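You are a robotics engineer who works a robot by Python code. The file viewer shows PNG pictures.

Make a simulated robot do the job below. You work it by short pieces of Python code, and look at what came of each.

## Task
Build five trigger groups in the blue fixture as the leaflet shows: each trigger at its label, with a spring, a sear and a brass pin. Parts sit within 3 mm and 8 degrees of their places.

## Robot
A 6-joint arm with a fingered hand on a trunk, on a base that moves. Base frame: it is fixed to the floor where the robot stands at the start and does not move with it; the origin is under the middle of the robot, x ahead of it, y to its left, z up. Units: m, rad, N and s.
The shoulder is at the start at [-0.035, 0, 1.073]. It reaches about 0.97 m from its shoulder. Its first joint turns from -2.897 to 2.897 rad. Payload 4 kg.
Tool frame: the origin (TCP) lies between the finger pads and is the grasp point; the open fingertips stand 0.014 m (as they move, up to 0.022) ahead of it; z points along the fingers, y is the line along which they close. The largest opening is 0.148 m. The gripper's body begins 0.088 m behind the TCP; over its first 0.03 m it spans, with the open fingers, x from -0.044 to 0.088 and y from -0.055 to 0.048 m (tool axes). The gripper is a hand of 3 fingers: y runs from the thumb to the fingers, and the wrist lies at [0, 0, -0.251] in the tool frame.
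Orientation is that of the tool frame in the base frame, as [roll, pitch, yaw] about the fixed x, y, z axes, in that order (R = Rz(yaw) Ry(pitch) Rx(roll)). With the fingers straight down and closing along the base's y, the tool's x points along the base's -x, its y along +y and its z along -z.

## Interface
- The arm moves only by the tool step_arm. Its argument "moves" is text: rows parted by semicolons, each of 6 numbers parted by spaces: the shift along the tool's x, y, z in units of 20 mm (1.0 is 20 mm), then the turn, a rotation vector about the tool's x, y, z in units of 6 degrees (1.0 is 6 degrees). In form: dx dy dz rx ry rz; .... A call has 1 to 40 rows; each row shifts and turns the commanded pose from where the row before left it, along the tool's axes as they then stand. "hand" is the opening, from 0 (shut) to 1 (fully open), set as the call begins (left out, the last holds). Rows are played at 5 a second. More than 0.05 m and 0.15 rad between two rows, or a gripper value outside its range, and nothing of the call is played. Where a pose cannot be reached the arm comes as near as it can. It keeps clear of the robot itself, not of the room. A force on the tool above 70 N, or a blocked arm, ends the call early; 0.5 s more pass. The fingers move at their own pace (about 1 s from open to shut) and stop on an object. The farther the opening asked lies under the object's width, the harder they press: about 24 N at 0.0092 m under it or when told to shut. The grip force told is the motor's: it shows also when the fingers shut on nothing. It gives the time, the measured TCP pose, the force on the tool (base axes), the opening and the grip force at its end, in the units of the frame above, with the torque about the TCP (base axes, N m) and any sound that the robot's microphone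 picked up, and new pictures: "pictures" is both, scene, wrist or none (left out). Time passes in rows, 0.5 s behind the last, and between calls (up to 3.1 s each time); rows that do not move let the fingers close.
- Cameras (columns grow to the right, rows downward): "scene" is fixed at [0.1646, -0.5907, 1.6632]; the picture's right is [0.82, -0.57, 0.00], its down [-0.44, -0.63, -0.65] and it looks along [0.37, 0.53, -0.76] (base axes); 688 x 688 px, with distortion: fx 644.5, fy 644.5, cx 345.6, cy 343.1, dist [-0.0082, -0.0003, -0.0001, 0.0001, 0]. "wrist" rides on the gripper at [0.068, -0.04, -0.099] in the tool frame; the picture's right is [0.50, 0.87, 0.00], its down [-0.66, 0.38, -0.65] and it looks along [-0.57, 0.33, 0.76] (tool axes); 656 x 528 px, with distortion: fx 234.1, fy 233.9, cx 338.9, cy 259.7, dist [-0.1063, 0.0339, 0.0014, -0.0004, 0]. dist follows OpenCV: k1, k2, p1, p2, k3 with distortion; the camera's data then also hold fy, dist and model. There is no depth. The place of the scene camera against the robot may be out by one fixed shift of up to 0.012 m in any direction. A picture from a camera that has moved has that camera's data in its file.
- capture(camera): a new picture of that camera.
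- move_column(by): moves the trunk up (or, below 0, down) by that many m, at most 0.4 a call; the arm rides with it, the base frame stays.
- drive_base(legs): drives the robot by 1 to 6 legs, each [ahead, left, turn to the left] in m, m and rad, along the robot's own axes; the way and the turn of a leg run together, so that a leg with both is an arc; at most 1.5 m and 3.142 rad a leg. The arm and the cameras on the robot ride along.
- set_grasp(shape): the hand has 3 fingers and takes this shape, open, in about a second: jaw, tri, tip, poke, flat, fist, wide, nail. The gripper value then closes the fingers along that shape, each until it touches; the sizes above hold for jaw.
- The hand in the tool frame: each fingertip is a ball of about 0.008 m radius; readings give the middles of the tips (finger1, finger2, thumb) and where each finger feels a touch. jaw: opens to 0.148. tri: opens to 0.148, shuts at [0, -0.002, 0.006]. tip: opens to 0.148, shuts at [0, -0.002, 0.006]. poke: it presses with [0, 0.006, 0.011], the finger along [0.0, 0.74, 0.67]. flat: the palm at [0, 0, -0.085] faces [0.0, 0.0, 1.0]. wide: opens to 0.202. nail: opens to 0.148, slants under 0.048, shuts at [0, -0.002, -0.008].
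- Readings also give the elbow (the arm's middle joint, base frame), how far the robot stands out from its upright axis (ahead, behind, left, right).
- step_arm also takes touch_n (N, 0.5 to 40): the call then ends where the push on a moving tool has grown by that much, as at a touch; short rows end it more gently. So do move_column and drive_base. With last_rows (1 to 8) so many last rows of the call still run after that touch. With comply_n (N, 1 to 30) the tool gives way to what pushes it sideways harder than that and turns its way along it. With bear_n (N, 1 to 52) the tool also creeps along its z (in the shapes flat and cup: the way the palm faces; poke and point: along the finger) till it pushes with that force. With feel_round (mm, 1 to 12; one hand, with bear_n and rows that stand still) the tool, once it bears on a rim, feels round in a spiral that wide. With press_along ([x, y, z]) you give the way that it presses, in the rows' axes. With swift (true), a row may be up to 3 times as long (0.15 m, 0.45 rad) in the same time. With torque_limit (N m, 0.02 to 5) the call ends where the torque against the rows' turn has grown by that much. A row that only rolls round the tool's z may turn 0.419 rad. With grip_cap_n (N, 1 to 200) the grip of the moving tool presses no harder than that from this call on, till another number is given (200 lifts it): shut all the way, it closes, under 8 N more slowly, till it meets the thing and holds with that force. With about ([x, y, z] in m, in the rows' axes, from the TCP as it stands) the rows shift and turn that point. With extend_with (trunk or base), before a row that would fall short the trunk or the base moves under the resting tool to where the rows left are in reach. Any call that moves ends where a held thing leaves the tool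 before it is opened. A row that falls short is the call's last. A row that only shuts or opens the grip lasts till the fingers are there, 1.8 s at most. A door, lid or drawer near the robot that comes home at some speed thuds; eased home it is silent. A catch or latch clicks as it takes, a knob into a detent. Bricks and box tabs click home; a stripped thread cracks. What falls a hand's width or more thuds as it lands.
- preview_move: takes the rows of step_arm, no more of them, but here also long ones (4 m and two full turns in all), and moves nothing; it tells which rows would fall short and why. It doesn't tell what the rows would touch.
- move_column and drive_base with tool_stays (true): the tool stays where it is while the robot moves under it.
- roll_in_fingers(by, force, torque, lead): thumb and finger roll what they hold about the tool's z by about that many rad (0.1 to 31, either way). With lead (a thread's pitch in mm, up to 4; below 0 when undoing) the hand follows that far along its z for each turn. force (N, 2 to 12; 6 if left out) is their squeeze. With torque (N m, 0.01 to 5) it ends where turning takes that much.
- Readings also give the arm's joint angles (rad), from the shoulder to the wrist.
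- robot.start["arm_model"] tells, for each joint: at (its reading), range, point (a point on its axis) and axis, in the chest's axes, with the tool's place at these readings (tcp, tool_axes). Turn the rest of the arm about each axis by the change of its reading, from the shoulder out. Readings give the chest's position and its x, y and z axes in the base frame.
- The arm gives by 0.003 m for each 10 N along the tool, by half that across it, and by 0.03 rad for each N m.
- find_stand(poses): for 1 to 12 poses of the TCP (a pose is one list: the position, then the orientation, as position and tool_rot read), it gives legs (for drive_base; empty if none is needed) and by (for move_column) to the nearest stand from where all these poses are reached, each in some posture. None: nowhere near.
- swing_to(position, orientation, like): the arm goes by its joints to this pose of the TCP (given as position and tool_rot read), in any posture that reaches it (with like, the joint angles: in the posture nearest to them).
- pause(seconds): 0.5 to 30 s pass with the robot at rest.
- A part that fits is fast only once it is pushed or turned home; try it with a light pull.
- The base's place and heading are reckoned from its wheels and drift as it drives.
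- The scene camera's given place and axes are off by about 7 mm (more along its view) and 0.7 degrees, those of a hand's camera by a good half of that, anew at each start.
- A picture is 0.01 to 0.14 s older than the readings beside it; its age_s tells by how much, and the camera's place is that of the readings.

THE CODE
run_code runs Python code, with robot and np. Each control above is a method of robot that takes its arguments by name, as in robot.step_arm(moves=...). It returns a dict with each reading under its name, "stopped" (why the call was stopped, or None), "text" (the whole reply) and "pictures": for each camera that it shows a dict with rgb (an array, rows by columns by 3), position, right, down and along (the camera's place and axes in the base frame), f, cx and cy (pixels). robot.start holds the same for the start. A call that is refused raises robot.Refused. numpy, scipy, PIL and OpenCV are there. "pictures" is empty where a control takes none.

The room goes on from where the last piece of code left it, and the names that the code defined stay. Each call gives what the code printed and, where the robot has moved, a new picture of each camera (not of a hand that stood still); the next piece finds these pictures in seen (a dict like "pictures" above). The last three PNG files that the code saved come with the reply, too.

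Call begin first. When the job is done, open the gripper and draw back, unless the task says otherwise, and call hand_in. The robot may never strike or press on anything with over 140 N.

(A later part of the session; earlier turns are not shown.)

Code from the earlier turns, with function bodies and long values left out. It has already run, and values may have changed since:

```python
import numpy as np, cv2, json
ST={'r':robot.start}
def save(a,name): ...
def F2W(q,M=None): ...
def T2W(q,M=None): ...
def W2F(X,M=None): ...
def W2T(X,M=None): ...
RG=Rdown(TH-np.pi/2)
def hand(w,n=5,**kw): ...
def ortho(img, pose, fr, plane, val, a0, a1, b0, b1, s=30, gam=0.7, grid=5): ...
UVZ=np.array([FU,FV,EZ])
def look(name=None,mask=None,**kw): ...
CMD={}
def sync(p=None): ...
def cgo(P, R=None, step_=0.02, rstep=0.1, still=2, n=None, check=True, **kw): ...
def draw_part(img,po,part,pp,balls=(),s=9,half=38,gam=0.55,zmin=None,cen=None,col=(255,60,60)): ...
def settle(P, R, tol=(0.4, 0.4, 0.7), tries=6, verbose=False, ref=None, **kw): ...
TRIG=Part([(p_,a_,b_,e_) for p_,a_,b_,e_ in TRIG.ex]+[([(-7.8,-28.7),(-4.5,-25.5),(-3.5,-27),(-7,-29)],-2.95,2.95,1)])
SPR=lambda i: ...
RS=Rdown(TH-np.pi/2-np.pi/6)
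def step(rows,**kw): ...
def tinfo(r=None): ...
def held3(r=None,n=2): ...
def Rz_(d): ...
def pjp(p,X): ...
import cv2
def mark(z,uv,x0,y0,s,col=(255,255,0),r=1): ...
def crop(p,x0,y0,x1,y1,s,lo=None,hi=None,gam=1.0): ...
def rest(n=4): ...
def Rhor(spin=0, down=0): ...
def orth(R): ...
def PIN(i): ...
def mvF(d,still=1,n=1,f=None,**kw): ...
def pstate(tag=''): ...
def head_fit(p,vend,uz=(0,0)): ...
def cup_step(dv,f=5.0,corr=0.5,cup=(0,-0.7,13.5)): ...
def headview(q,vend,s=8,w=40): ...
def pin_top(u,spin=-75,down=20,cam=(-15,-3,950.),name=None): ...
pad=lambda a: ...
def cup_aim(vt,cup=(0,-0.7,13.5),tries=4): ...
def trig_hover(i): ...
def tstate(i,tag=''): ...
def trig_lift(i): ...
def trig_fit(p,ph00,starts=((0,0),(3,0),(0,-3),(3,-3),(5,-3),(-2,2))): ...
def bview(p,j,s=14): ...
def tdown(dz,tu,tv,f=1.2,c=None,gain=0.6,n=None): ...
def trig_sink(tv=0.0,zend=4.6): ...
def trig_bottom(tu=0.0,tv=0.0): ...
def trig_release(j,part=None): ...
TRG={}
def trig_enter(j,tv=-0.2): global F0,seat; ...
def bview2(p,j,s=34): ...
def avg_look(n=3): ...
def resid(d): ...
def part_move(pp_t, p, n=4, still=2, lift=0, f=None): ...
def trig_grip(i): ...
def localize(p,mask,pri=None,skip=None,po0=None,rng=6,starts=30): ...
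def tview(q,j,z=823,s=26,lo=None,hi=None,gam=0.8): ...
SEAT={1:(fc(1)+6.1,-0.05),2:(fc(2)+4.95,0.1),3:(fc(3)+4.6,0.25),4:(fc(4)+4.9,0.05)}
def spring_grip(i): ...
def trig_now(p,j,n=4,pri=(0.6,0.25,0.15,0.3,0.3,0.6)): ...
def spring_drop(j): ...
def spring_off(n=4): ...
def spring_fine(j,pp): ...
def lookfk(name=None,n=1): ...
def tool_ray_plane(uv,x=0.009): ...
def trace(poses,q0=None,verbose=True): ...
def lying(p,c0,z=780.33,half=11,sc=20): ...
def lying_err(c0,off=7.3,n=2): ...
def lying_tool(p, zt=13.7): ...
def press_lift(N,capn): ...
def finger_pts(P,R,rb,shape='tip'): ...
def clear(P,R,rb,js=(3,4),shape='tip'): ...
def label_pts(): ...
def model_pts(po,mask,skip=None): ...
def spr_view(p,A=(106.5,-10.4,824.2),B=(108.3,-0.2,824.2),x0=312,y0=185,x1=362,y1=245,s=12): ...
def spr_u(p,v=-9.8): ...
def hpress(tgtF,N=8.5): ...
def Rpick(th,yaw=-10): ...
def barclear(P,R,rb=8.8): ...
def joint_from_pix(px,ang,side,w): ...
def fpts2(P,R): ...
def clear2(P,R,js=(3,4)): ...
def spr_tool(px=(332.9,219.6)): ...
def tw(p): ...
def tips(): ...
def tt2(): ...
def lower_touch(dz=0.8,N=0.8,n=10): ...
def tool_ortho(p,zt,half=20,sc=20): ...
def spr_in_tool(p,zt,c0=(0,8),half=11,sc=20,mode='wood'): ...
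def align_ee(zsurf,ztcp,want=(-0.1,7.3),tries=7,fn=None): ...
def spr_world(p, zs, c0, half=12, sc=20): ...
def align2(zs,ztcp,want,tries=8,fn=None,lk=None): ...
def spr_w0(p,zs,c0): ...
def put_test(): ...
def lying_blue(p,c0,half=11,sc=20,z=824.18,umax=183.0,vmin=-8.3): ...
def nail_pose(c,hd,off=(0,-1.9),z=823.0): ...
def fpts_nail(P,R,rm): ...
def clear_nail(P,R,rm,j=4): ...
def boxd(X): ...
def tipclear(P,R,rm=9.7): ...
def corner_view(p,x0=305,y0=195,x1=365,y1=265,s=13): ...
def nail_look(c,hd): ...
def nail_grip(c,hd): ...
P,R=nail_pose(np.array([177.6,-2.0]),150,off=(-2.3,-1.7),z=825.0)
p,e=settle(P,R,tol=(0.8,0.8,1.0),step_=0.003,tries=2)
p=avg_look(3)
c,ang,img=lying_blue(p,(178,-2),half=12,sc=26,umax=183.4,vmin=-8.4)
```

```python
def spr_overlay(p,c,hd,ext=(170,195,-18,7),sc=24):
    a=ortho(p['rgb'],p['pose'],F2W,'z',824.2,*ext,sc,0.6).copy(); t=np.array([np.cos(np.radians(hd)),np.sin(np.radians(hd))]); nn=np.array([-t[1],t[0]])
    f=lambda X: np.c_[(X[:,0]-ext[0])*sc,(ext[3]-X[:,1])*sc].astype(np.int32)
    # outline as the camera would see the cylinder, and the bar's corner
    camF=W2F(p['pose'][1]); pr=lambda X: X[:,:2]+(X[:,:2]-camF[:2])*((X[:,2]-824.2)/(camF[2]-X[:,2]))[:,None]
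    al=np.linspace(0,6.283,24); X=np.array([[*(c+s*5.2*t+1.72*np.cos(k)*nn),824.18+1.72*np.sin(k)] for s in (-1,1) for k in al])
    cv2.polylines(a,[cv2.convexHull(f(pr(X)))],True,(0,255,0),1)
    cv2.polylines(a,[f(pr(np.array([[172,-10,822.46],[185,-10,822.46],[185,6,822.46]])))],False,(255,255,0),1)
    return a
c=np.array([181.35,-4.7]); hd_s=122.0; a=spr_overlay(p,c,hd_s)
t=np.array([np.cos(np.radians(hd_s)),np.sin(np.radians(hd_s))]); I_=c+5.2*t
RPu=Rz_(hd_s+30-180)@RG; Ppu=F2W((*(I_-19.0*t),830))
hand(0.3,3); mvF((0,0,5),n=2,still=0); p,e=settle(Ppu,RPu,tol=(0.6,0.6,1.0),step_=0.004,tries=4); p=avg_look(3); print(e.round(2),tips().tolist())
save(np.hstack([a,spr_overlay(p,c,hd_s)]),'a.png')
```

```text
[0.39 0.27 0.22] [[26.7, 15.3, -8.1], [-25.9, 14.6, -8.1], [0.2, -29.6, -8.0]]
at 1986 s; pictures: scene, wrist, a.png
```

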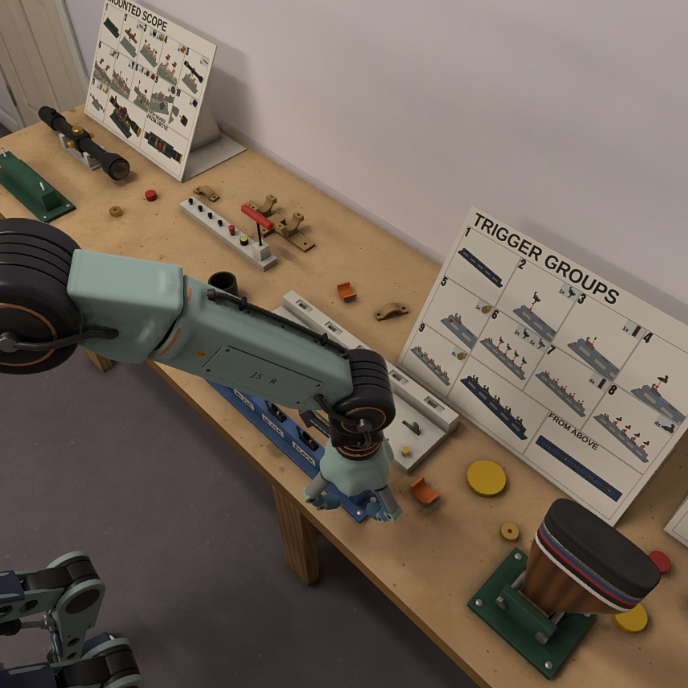

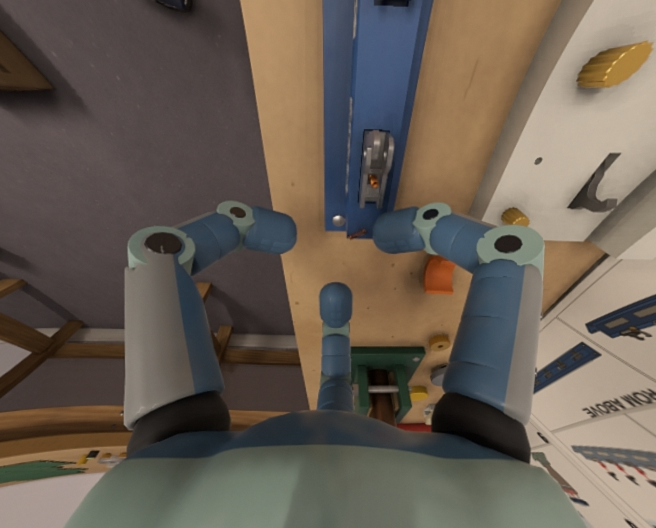

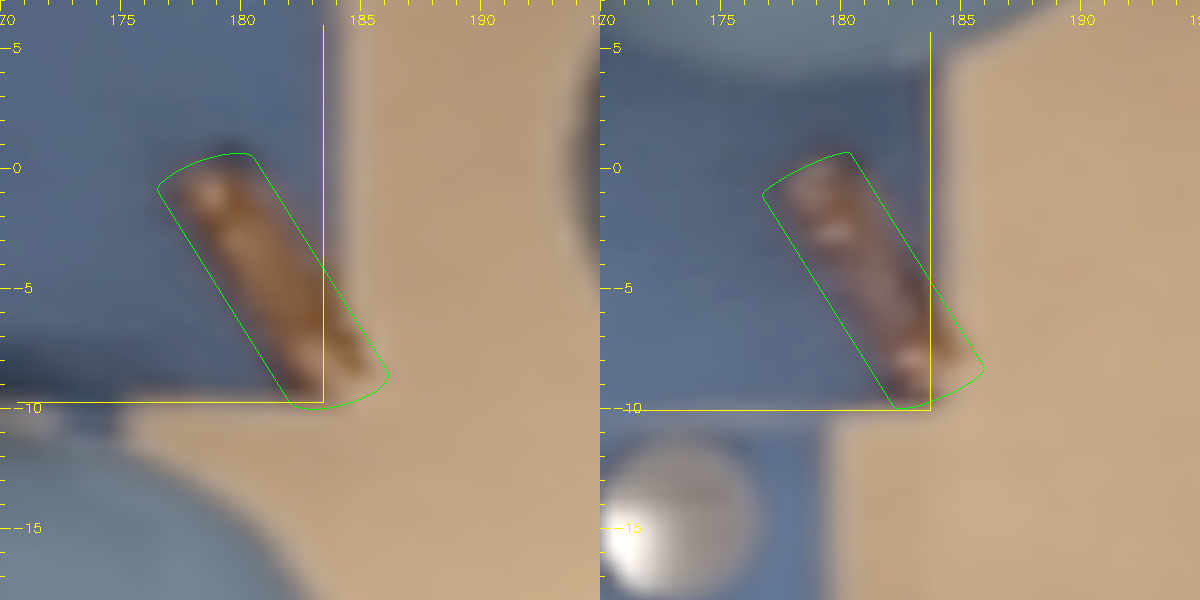

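```python
Ppu=F2W((*(I_-19.0*t),824.2))
p,e=settle(Ppu+[0,0,0.002],RPu,tol=(0.5,0.5,0.8),step_=0.003,tries=5)
nn=np.array([-t[1],t[0]])
for k in range(8):
    p=look(); e=W2F(Ppu)-W2F(p['tool'][0]); print(e.round(2),round(e[:2]@nn,2),tt2())
    if abs(e[:2]@nn)<0.35 and abs(e[2])<0.45 and abs(e[:2]@t)<0.9: break
    mvF(np.clip(e,-1.2,1.2)*0.6*(np.abs(e)>0.15),n=1,still=2)
p=avg_look(3); Tp=W2F(p['tool'][0]); rho=(I_-Tp[:2])@t; print('rho',rho,'lat',(I_-Tp[:2])@nn,rest(2))
ims=[]
for push in (-1.5,0.5,2.2):
    rm=rho+6.0-push; w=(rm-8.1)/74; hand(w,4); t1=tips(); p=avg_look(2); print(push,round(w,3),np.hypot(*t1[0,:2]).round(2),tt2(),ST['r']['force'])
    ims.append(spr_overlay(p,c-max(push,0)*t,hd_s,sc=17))
save(np.hstack(ims),'a.png')
```

```text
[-0.23 -0.05 -2.45] 0.23 None
[-0.04 -0.01 -1.49] 0.04 None
[ 0.8   0.7  -0.59] -1.05 None
[-0.06 -0.06 -0.55] 0.09 None
[ 0.33 -0.46  0.  ] -0.04 None
rho 18.42919856450307 lat -0.02863245619002059 [-0.07 -0.2  -0.01]
-1.5 0.241 25.91 None [0.0, -0.8, 0.2]
0.5 0.214 23.51 None [0.7, -0.2, 0.0]
2.2 0.191 21.96 None [-0.8, 0.0, 0.9]
at 1994 s; pictures: scene, wrist, a.png
```

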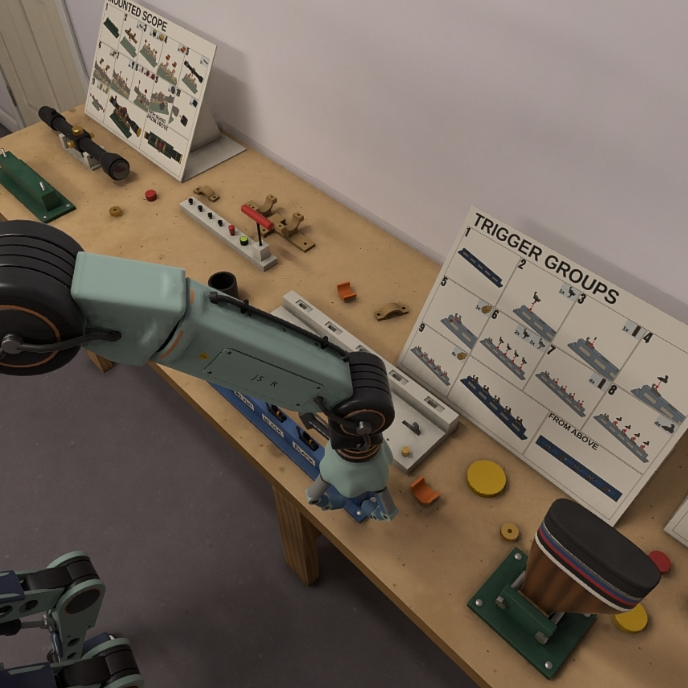

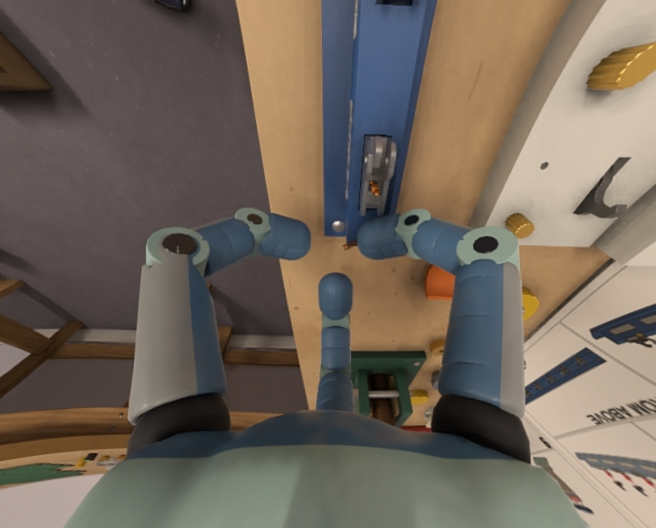

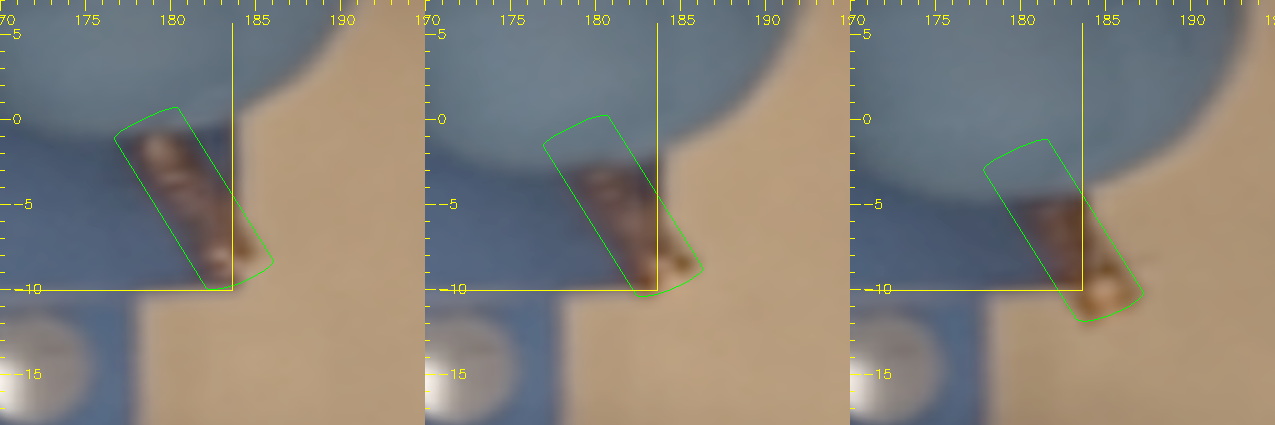

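```python
ims=[]
push=4.0; rm=rho+6.0-push; w=(rm-8.1)/74; hand(w,4); t1=tips(); p=avg_look(3); print(np.hypot(*t1[0,:2]).round(2),tt2()); ims.append(spr_overlay(p,c-push*t,hd_s,sc=24))
hand(0.3,4); p=avg_look(3); ims.append(spr_overlay(p,c-push*t,hd_s,sc=24))
save(np.hstack(ims),'a.png')
```

```text
19.62 None
at 1997 s; pictures: scene, wrist, a.png
```

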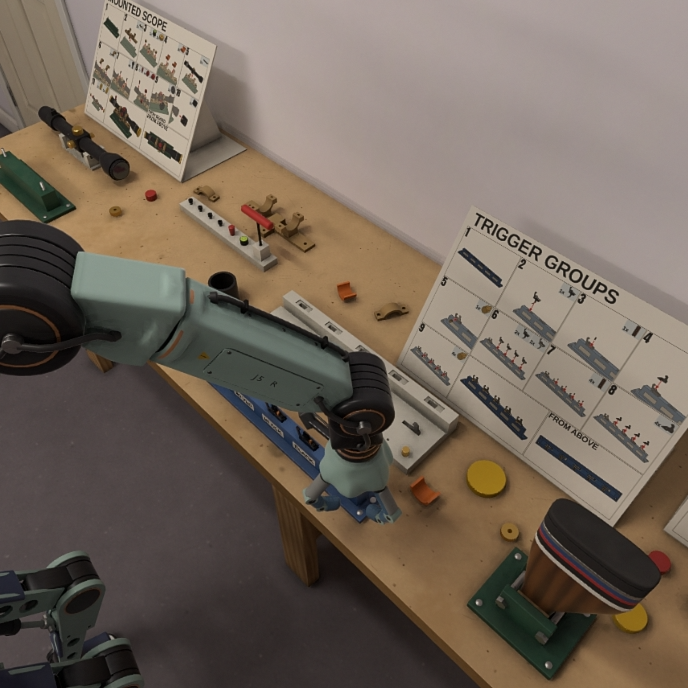

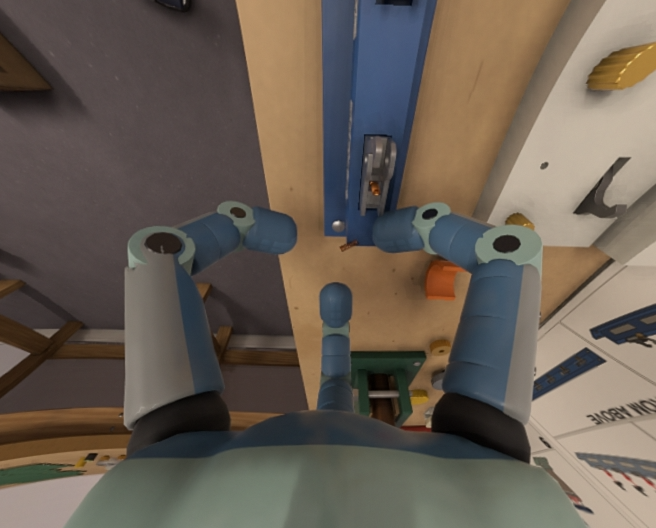

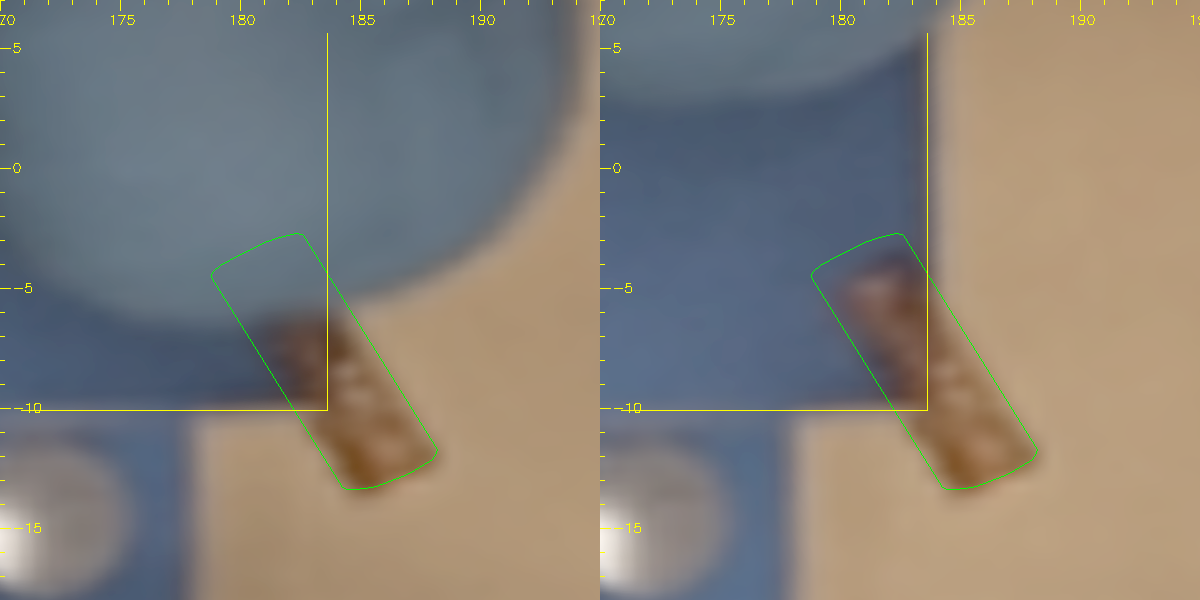

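```python
mvF((0,0,10),n=3,still=0); cgo(F2W((200,-20,885)),step_=0.012,still=0)
r=robot.set_grasp(shape='tip'); ST['r']=r; hand(0.06,5,grip_cap_n=2)
SA=np.array([186.3,-12.75,824.18]); sd=np.array([np.cos(np.radians(121.5)),np.sin(np.radians(121.5)),0]); YW=35; RC=Rz_(YW)@orth(Rhor(-60,13))
for dep in (0.3,0,-0.4):
    Gc=F2W(SA+sd*dep+[0,0,0.15]); Pc=Gc-RC@np.array([0,0,0.006]); print(dep,tipclear(Pc,RC,9.2))
Gc=F2W(SA+sd*(0.15)+[0,0,0.15]); Pc=Gc-RC@np.array([0,0,0.006])
wayC=[(F2W((225,-45,900)),Rz_(YW)@orth(Rhor(-60,90))),(F2W((225,-45,890)),Rz_(YW)@orth(Rhor(-60,50))),(F2W((218,-52,850)),RC),(Pc-RC@np.array([0,0,0.02]),RC)]
q,ok=trace([(CMD['P'],CMD['R'])]+wayC,verbose=False); assert ok
for P,R in wayC: cgo(P,R,step_=0.012,rstep=0.09,still=0)
cgo(P,R,still=3,n=1); p=sync(); CMD['R']=RC.copy()
p,e=settle(Pc-RC@np.array([0,0,0.009]),RC,tol=(0.6,0.6,0.6),step_=0.004,tries=6); print(tinfo())
p=avg_look(3); print((RC.T@(Pc-p['tool'][0])*1000).round(2)); save(corner_view(p,310,205,360,260,18),'a.png')
```

```text
0.3 [(2.9, 7.3), (0.3, 0.6), (-0.1, 0.8)]
0 [(2.9, 7.3), (0.4, 0.7), (0.2, 1.1)]
-0.4 [(2.9, 7.3), (0.6, 0.9), (0.5, 1.4)]
t 2012.8 r [12.9 12.7 12.2] w 10.0 gf 0.0 touch None
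[ 0.25 -0.21  8.71]
at 2013 s; pictures: scene, wrist, a.png
```

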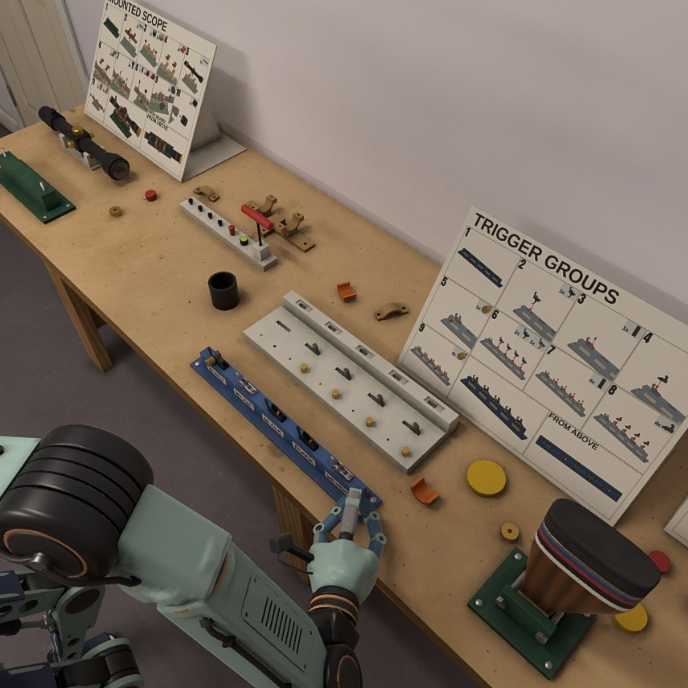

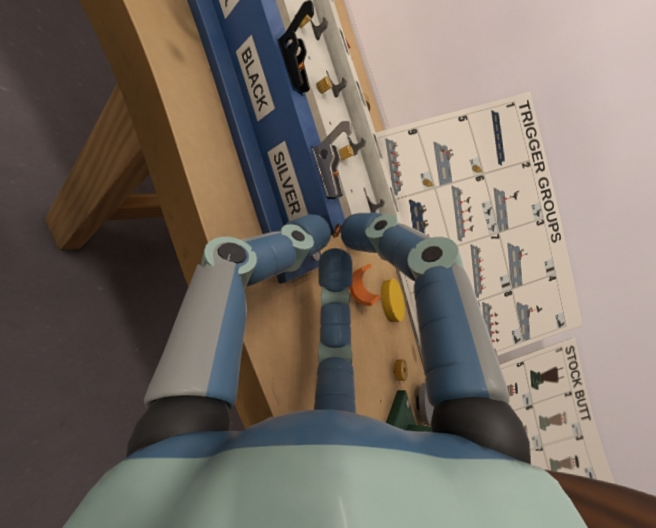

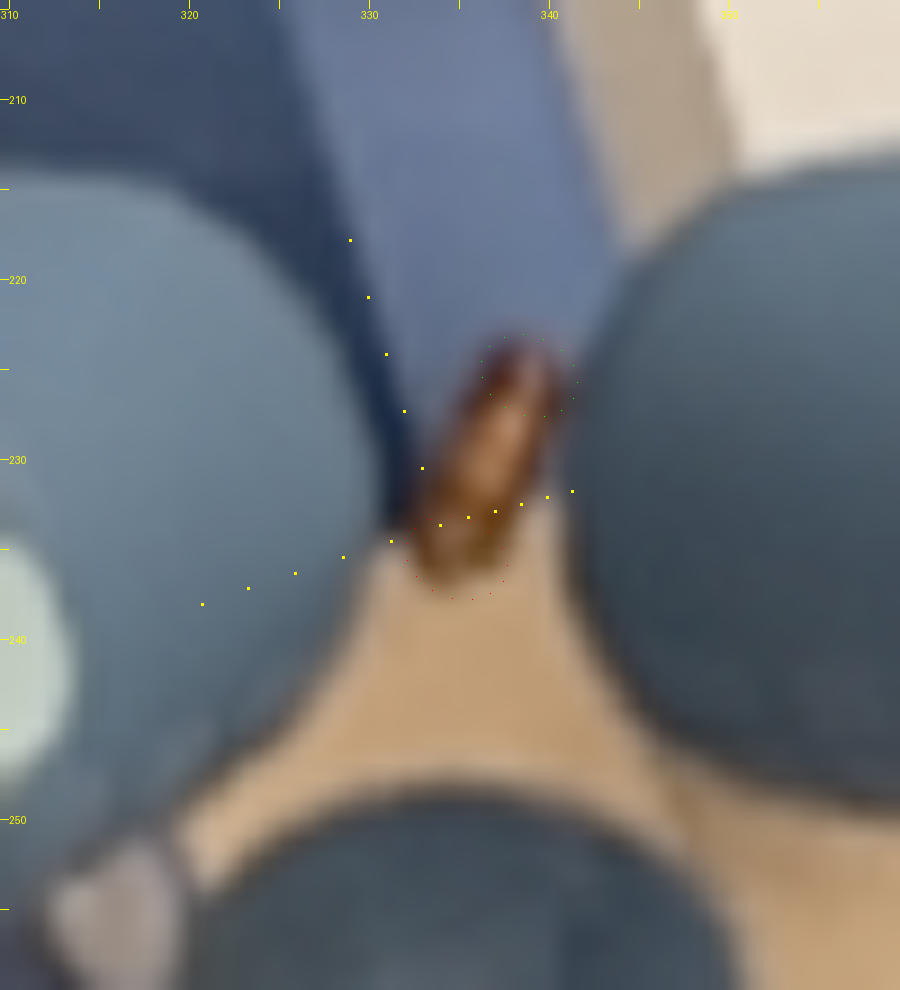

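```python
for k in range(16):
    p=avg_look(2); et=RC.T@(Pc-p['tool'][0])*1000
    if -0.9<et[2]<0.1 and np.abs(et[:2]).max()<0.42: break
    g=np.r_[et[:2]*0.55*(np.abs(et[:2])>0.2),min(2.0,(et[2]+0.4)*0.6)]
    if np.abs(et[:2]).max()>1.2: g[2]=0
    mvF(UVZ@RC@g,n=1,still=1); fo=rest(2); p=look(); print(fo,(RC.T@(Pc-p['tool'][0])*1000).round(2),tt2())
    if np.linalg.norm(fo)>1.0 or tt2(): break
p=avg_look(3); print((RC.T@(Pc-p['tool'][0])*1000).round(2),tinfo()); save(corner_view(p,315,220,355,260,20),'a.png')
```

```text
[-0.14  0.17  0.19] [-0.32  0.    7.25] None
[-0.08 -0.01 -0.36] [-0.09  0.49  5.34] None
[-0.   -0.13 -0.21] [-0.08 -0.24  2.96] None
[ 0.16  0.19 -0.03] [0.05 0.25 1.21] None
[-0.04  0.05  0.07] [ 0.39 -0.52 -0.26] None
[ 0.26  0.43 -0.17] [ 0.07  0.27 -0.42] None
[ 0.07  0.26 -0.41] t 2020.1 r [12.9 12.7 12.2] w 10.0 gf 0.0 touch None
at 2020 s; pictures: scene, wrist, a.png
```

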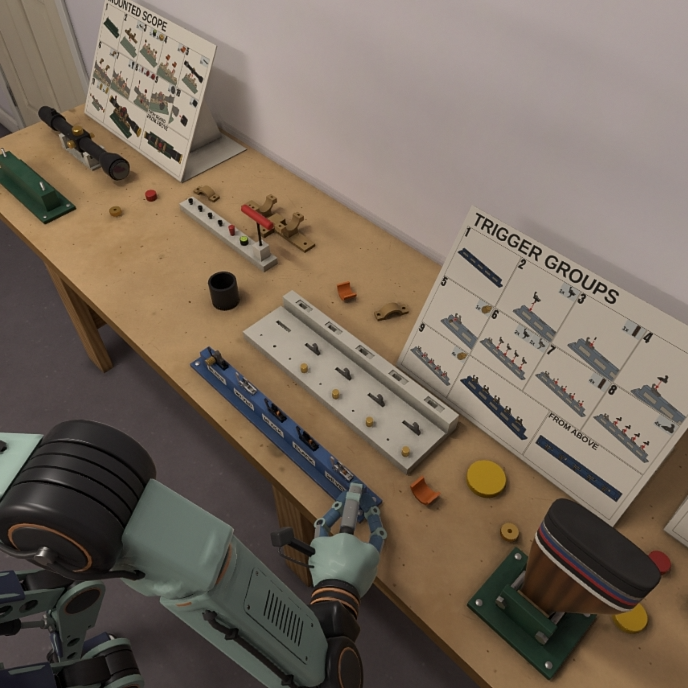

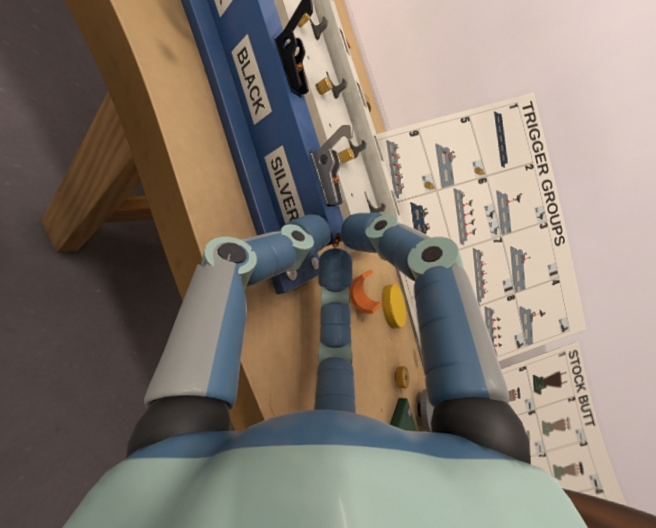

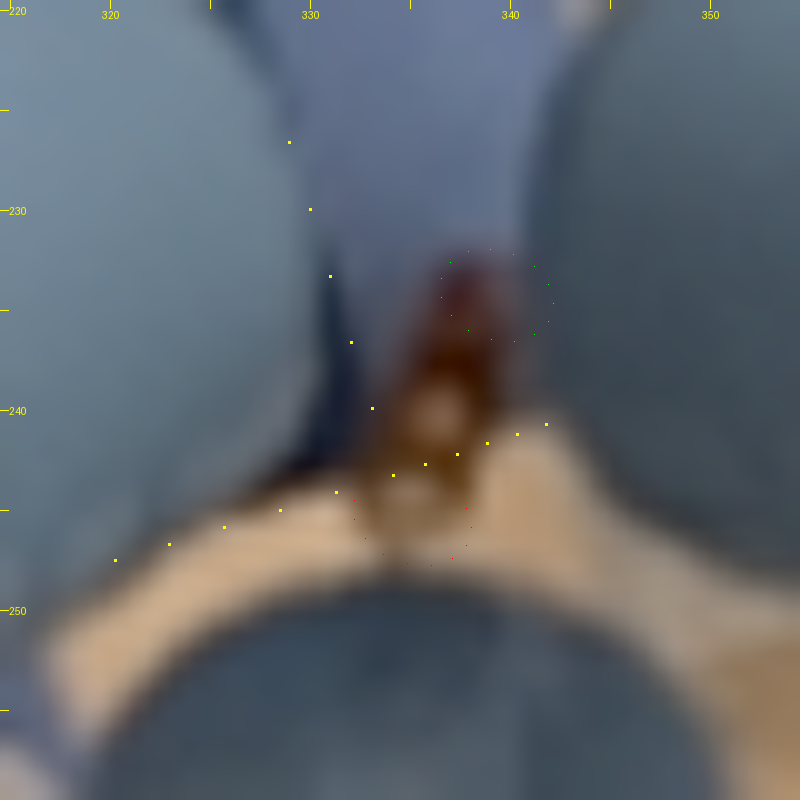

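```python
hand(0.0,3,grip_cap_n=2); print(tinfo(),ST['r']['force'])
p=look(); print((RC.T@(Pc-p['tool'][0])*1000).round(2))
mvF(-sd*2.2+[0,0,0.7],n=1,still=1); p=look(); print(tinfo(),ST['r']['force'],(RC.T@(Pc-p['tool'][0])*1000).round(2))
mvF(-sd*0.3+[0,0,2.0],n=1,still=1); p=look(); print(tinfo(),ST['r']['force'],(RC.T@(Pc-p['tool'][0])*1000).round(2))
```

```text
t 2021.1 r [8.1 8.7 8.2] w 0.8 gf 2.3 touch [[1.6, 0.8, 6.8], [-4.7, 1.3, 10.4], [-1.5, -3.4, 8.8]] [-1.3, -0.2, 0.9]
[0.08 0.19 0.27]
t 2021.6 r [8.1 8.9 8.2] w 1.1 gf 1.9 touch [[0.7, 0.9, 6.8], [-1.3, 1.9, 5.9], [-0.8, -1.7, 4.5]] [0.6, 0.3, 0.8] [-1.06  0.67  2.74]
t 2022.1 r [8.1 8.9 8.2] w 1.1 gf 1.9 touch [[1.1, 1.1, 7.3], [-0.3, 1.8, 5.9], [0.1, -0.9, 4.8]] [-0.1, 0.4, -0.4] [-2.26 -1.28  2.94]
at 2022 s; pictures: scene, wrist
```

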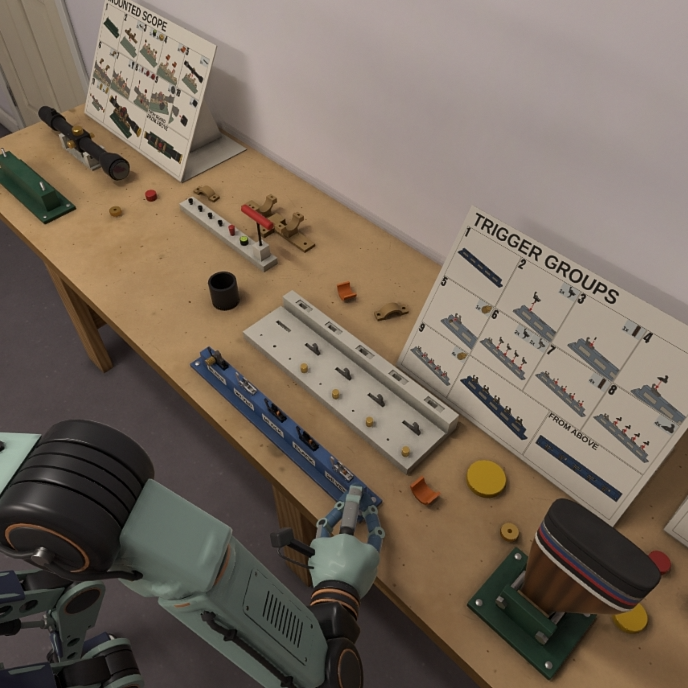

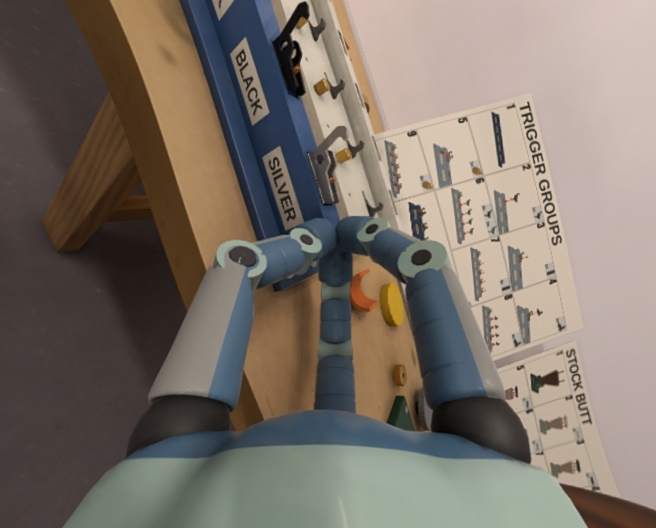

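```python
def spr_axis(n=8):
    T_=[]
    for k in range(n):
        hand(0.0,1)
        if held3(n=3): T_.append(tt2())
    T_=np.array(T_); m=T_.mean(0); z=m[:,2]; a=np.radians([30,150,270]); g=2/3*np.array([(z-z.mean())@np.cos(a),(z-z.mean())@np.sin(a)])
    print(len(T_),m.round(2).tolist(),'tilt vec',(np.degrees(g/7.1)).round(1),tips().tolist()); return m,g/7.1
cgo(F2W((192,-14,850)),RC,step_=0.005,still=0); print(tinfo()); assert held3(n=3)
cgo(F2W((190,0,880)),Rz_(YW)@orth(Rhor(-60,50)),step_=0.01,rstep=0.09,still=0); print(tinfo()); assert held3(n=3)
cgo(F2W((175,25,885)),RS,step_=0.01,rstep=0.09,still=0); print(tinfo()); assert held3(n=3)
print([np.round(SPR(i),1).tolist() for i in range(5)],[np.round(PIN(i),1).tolist() for i in range(2)])
STP=np.array([SPR(1)[0]-9,20.0])
cgo(T2W((*STP,872)),RG,step_=0.022,still=0); print(tinfo()); assert held3(n=3)
cgo(T2W((*STP,826)),RG,step_=0.01,still=1)
m,g=spr_axis(8); p=avg_look(2); print(W2T(p['tool'][0]).round(2)); save(crop(p,310,205,360,255,14,gam=0.8),'a.png')
```

```text
t 2023.4 r [8.1 8.9 8.2] w 1.3 gf 2.0 touch [[0.6, 1.2, 6.6], [-1.6, 2.0, 4.5], [0.2, -0.8, 4.8]]
t 2025.4 r [8.3 8.  8.2] w 2.3 gf 2.6 touch [[1.2, 1.2, 5.6], [-0.2, 1.5, 4.7], [0.4, -0.7, 4.6]]
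t 2027.3 r [8.3 8.5 8.2] w 0.7 gf 2.6 touch [[2.1, 2.6, 6.0], [-0.9, 1.9, 6.0], [0.2, -1.4, 6.1]]
[[-165.0, 18.1], [-89.0, 18.1], [-12.9, 18.1], [63.2, 18.1], [139.2, 18.1]] [[-129.1, 18.0], [-53.1, 18.0]]
t 2030.5 r [8.3 8.  8.2] w 1.5 gf 1.6 touch [[2.3, 1.6, 5.2], [-1.8, 2.7, 5.6], [-0.5, -0.8, 4.9]]
8 [[0.97, 1.99, 5.82], [-1.88, 1.96, 5.92], [0.01, -1.01, 5.84]] tilt vec [-0.5  0.2] [[6.8, 3.8, 6.1], [-8.3, 3.6, 6.1], [-0.3, -7.3, 6.3]]
[-98.85  21.62 827.01]
at 2034 s; pictures: scene, wrist, a.png
```

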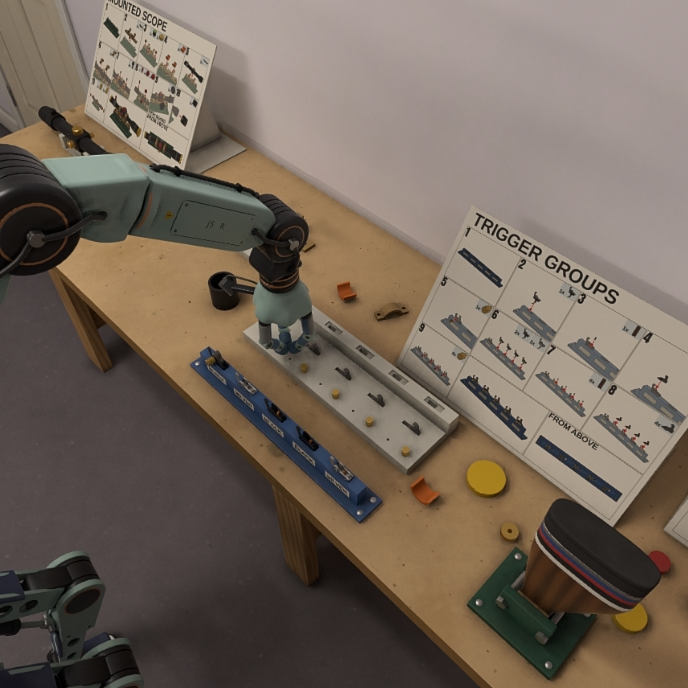

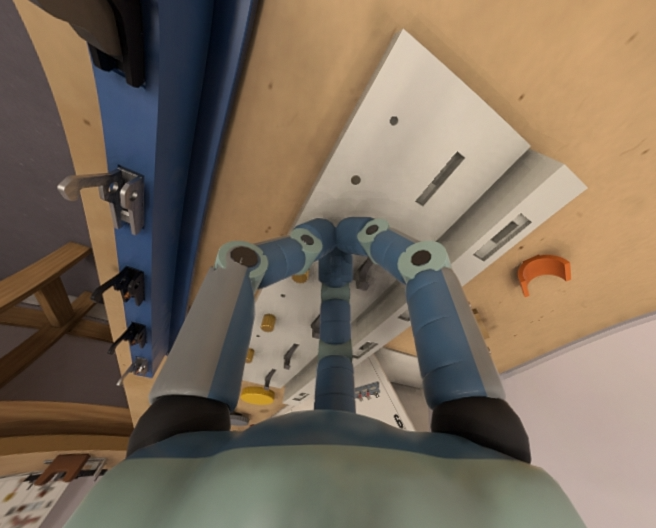

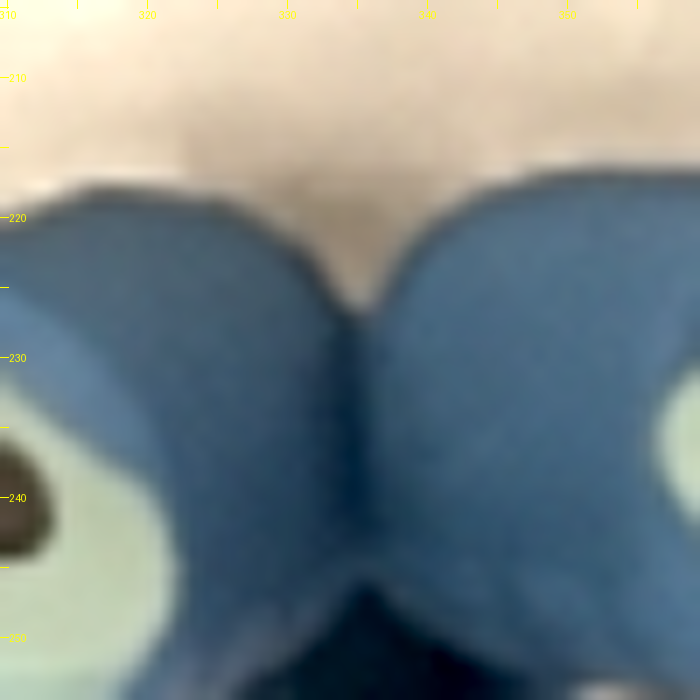

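```python
def tip_pts(rm):
    B=[];N=[]
    for a,dr,j,j2 in ((30,-1.5,(14,-9.6),(30,-38)),(150,-1.5,(14,-9.6),(30,-38)),(270,1.5,(9,-12.7),(30,-38))):
        d=np.array([np.cos(np.radians(a)),np.sin(np.radians(a)),0]); n=np.array([-d[1],d[0],0]); z=np.array([0,0,1.])
        B+=[(rm+j[0]*t)*d+(6+(j[1]-6)*t)*z for t in np.linspace(0,1,8)]+[(rm+j[0]+(j2[0]-j[0])*t)*d+(j[1]+(j2[1]-j[1])*t)*z for t in np.linspace(0,1,8)]
        N+=[(rm+dr+4.5*t)*d+(15.6-5*t)*z+w*n for w in (-4.5,-2,0,2,4.5) for t in (0,0.25,0.5,1)]
    return np.array(B),np.array(N)
X=TRIG.X[TRIG.X[:,2]>-0.5]@TRG[1][0].T/1000+TRG[1][1]
for zt in (845,846,847,848):
    out=[]
    for rm in (8.2,11.8):
        B,N=tip_pts(rm); P=F2W((*SEAT[1],zt))-RS@np.array([-0.4,0.75,0])/1000
        dB=np.linalg.norm((P+B@RS.T/1000)[:,None]-X[None],axis=2).min()*1000-8.3; dN=np.linalg.norm((P+N@RS.T/1000)[:,None]-X[None],axis=2).min()*1000
        out.append((round(dB,1),round(dN,1)))
    print(zt,'spring bottom',zt-16.2,out)
XF=np.array([W2F(x) for x in X]); 
for du in range(-8,10,2):
    m_=np.abs(XF[:,0]-SEAT[1][0]-du)<0.8; print(du,XF[m_,2].max().round(1),end='; ')
print(SEAT[1])
```

```text
845 spring bottom 828.8 [(np.float64(-2.0), np.float64(0.3)), (np.float64(-1.3), np.float64(0.3))]
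846 spring bottom 829.8 [(np.float64(-1.2), np.float64(0.3)), (np.float64(-0.6), np.float64(1.3))]
847 spring bottom 830.8 [(np.float64(-0.4), np.float64(0.5)), (np.float64(0.1), np.float64(2.3))]
848 spring bottom 831.8 [(np.float64(0.5), np.float64(0.5)), (np.float64(0.9), np.float64(2.2))]
-8 834.2; -6 832.0; -4 830.4; -2 830.2; 0 830.0; 2 829.9; 4 829.7; 6 829.5; 8 829.3; (np.float64(-65.92043316096499), -0.05)
at 2034 s; pictures: none, as the robot has not moved
```

```python
so=np.array([-0.4,0.75,0])/1000
cgo(T2W((*STP,872)),RG,step_=0.012,still=0); assert held3(n=3)
cgo(F2W((*SEAT[1],874))-RS@so,RS,step_=0.015,still=1); print(tinfo()); assert held3(n=3)
p=sync(); CMD['R']=RS.copy()
p,e=settle(F2W((*SEAT[1],854))-RS@so,RS,tol=(0.6,0.6,1.2),step_=0.005,tries=4); print(e.round(2))
p,e=settle(F2W((*SEAT[1],848.6))-RS@so,RS,tol=(0.45,0.45,0.7),step_=0.002,tries=7,verbose=True); print(tinfo(),p['q'],p.get('uscan'))
pp,balls=trig_now(p,1); print('seat by fit',W2F(pp[0]@np.array([6.,0,4])/1000+pp[1]).round(2))
save(draw_part(p['rgb'],p['pose'],TRIG,pp,balls,s=10,half=40,zmin=0.5,gam=0.7),'a.png')
m,g=spr_axis(6)
```

```text
t 2037.7 r [7.8 9.  7.3] w 0.9 gf 1.9 touch [[0.6, 1.7, 5.9], [-2.3, 1.7, 5.9], [-0.2, -1.4, 6.7]]
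[ 0.6  -0.38  0.51]
  e [ 0.86 -0.62 -0.39] [-0.   0.3 -1.1] 0.92 [-0.37, -0.08, 0.15]
  e [ 0.04  0.06 -0.11] [-1.6 -0.8 -1.7] 0.9 [-0.06, -0.18, 0.35]
t 2041.7 r [7.8 9.  7.3] w 0.9 gf 2.2 touch [[0.4, 1.5, 5.9], [-1.9, 2.2, 6.5], [-0.8, -1.6, 6.3]] {'n': 509, 'inl': 0.9, 'd': [-0.1, 0.2, -0.1, -1.2, -0.1, -0.7], 'sd': [0.11, 0.25, 0.22]} (np.float64(0.0), np.float64(30.3), np.float64(30.3))
trigger now [ 1.17 -0.   -0.02] [0.7 0.  0.1] 0.61 222
seat by fit [-65.95   0.06 826.44]
6 [[1.27, 2.22, 6.02], [-2.27, 2.2, 5.82], [0.27, -0.82, 6.07]] tilt vec [ 0.9 -0.8] [[6.8, 3.8, 6.1], [-8.3, 3.6, 6.1], [-0.3, -7.3, 6.3]]
at 2044 s; pictures: scene, wrist, a.png
```

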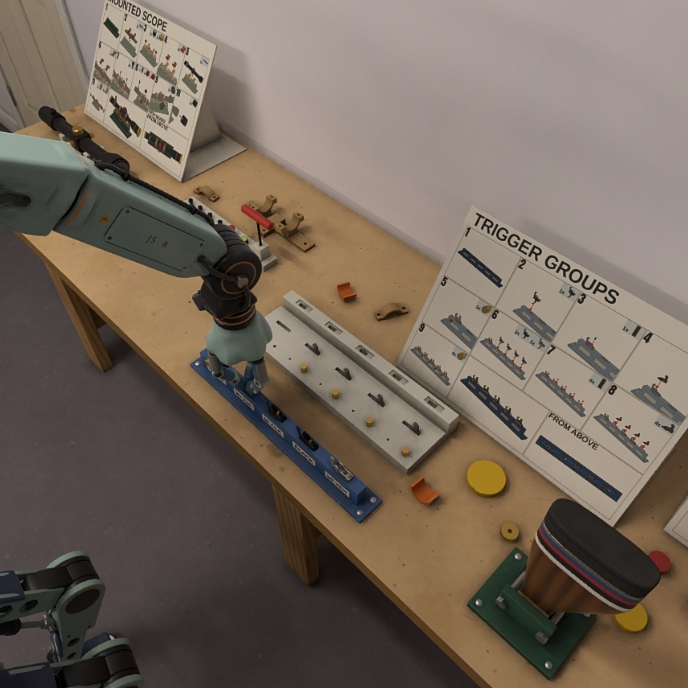

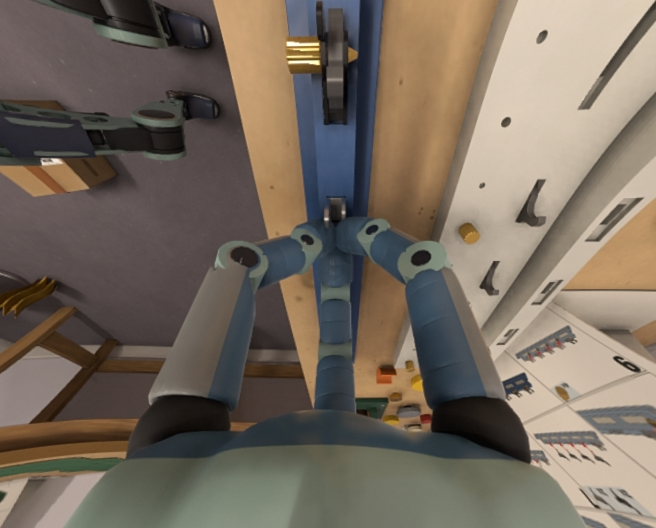

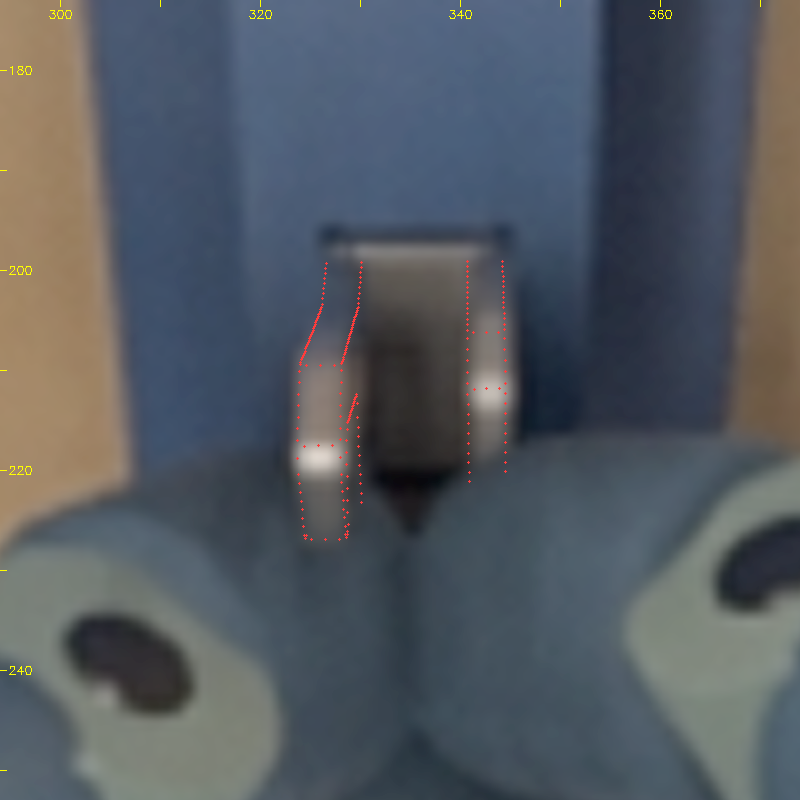

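```python
p=look(); print((UVZ@(p['tool'][0]+p['tool'][1]@so-F2W((*SEAT[1],848.6)))*1000).round(2),rest(2))
hand(0.05,3); print(tinfo()); hand(0.05,2)
cgo(CMD['P']+[0,0,0.008],step_=0.003,still=0)
cgo(F2W((SEAT[1][0]+12,0,878)),RS,still=2,step_=0.01,hand=0.2); p=avg_look(3); j=1
c=pjp(p,F2W(np.array([[SEAT[j][0],SEAT[j][1],827.]])))[0].round().astype(int)
z=crop(p,c[0]-25,c[1]-35,c[0]+25,c[1]+25,14,lo=0,hi=170,gam=0.7)
save(mark(z,pjp(p,F2W(np.array([[SEAT[j][0],SEAT[j][1],831.5],[SEAT[j][0],SEAT[j][1],826]]))),c[0]-25,c[1]-35,14,r=3,col=(0,255,0)),'a.png')
```

```text
[ 0.02  0.08 -0.08] [ 0.04 -0.09  0.09]
t 2045.4 r [11.9 12.1 11.3] w 6.8 gf 0.0 touch None
at 2048 s; pictures: scene, wrist, a.png
```

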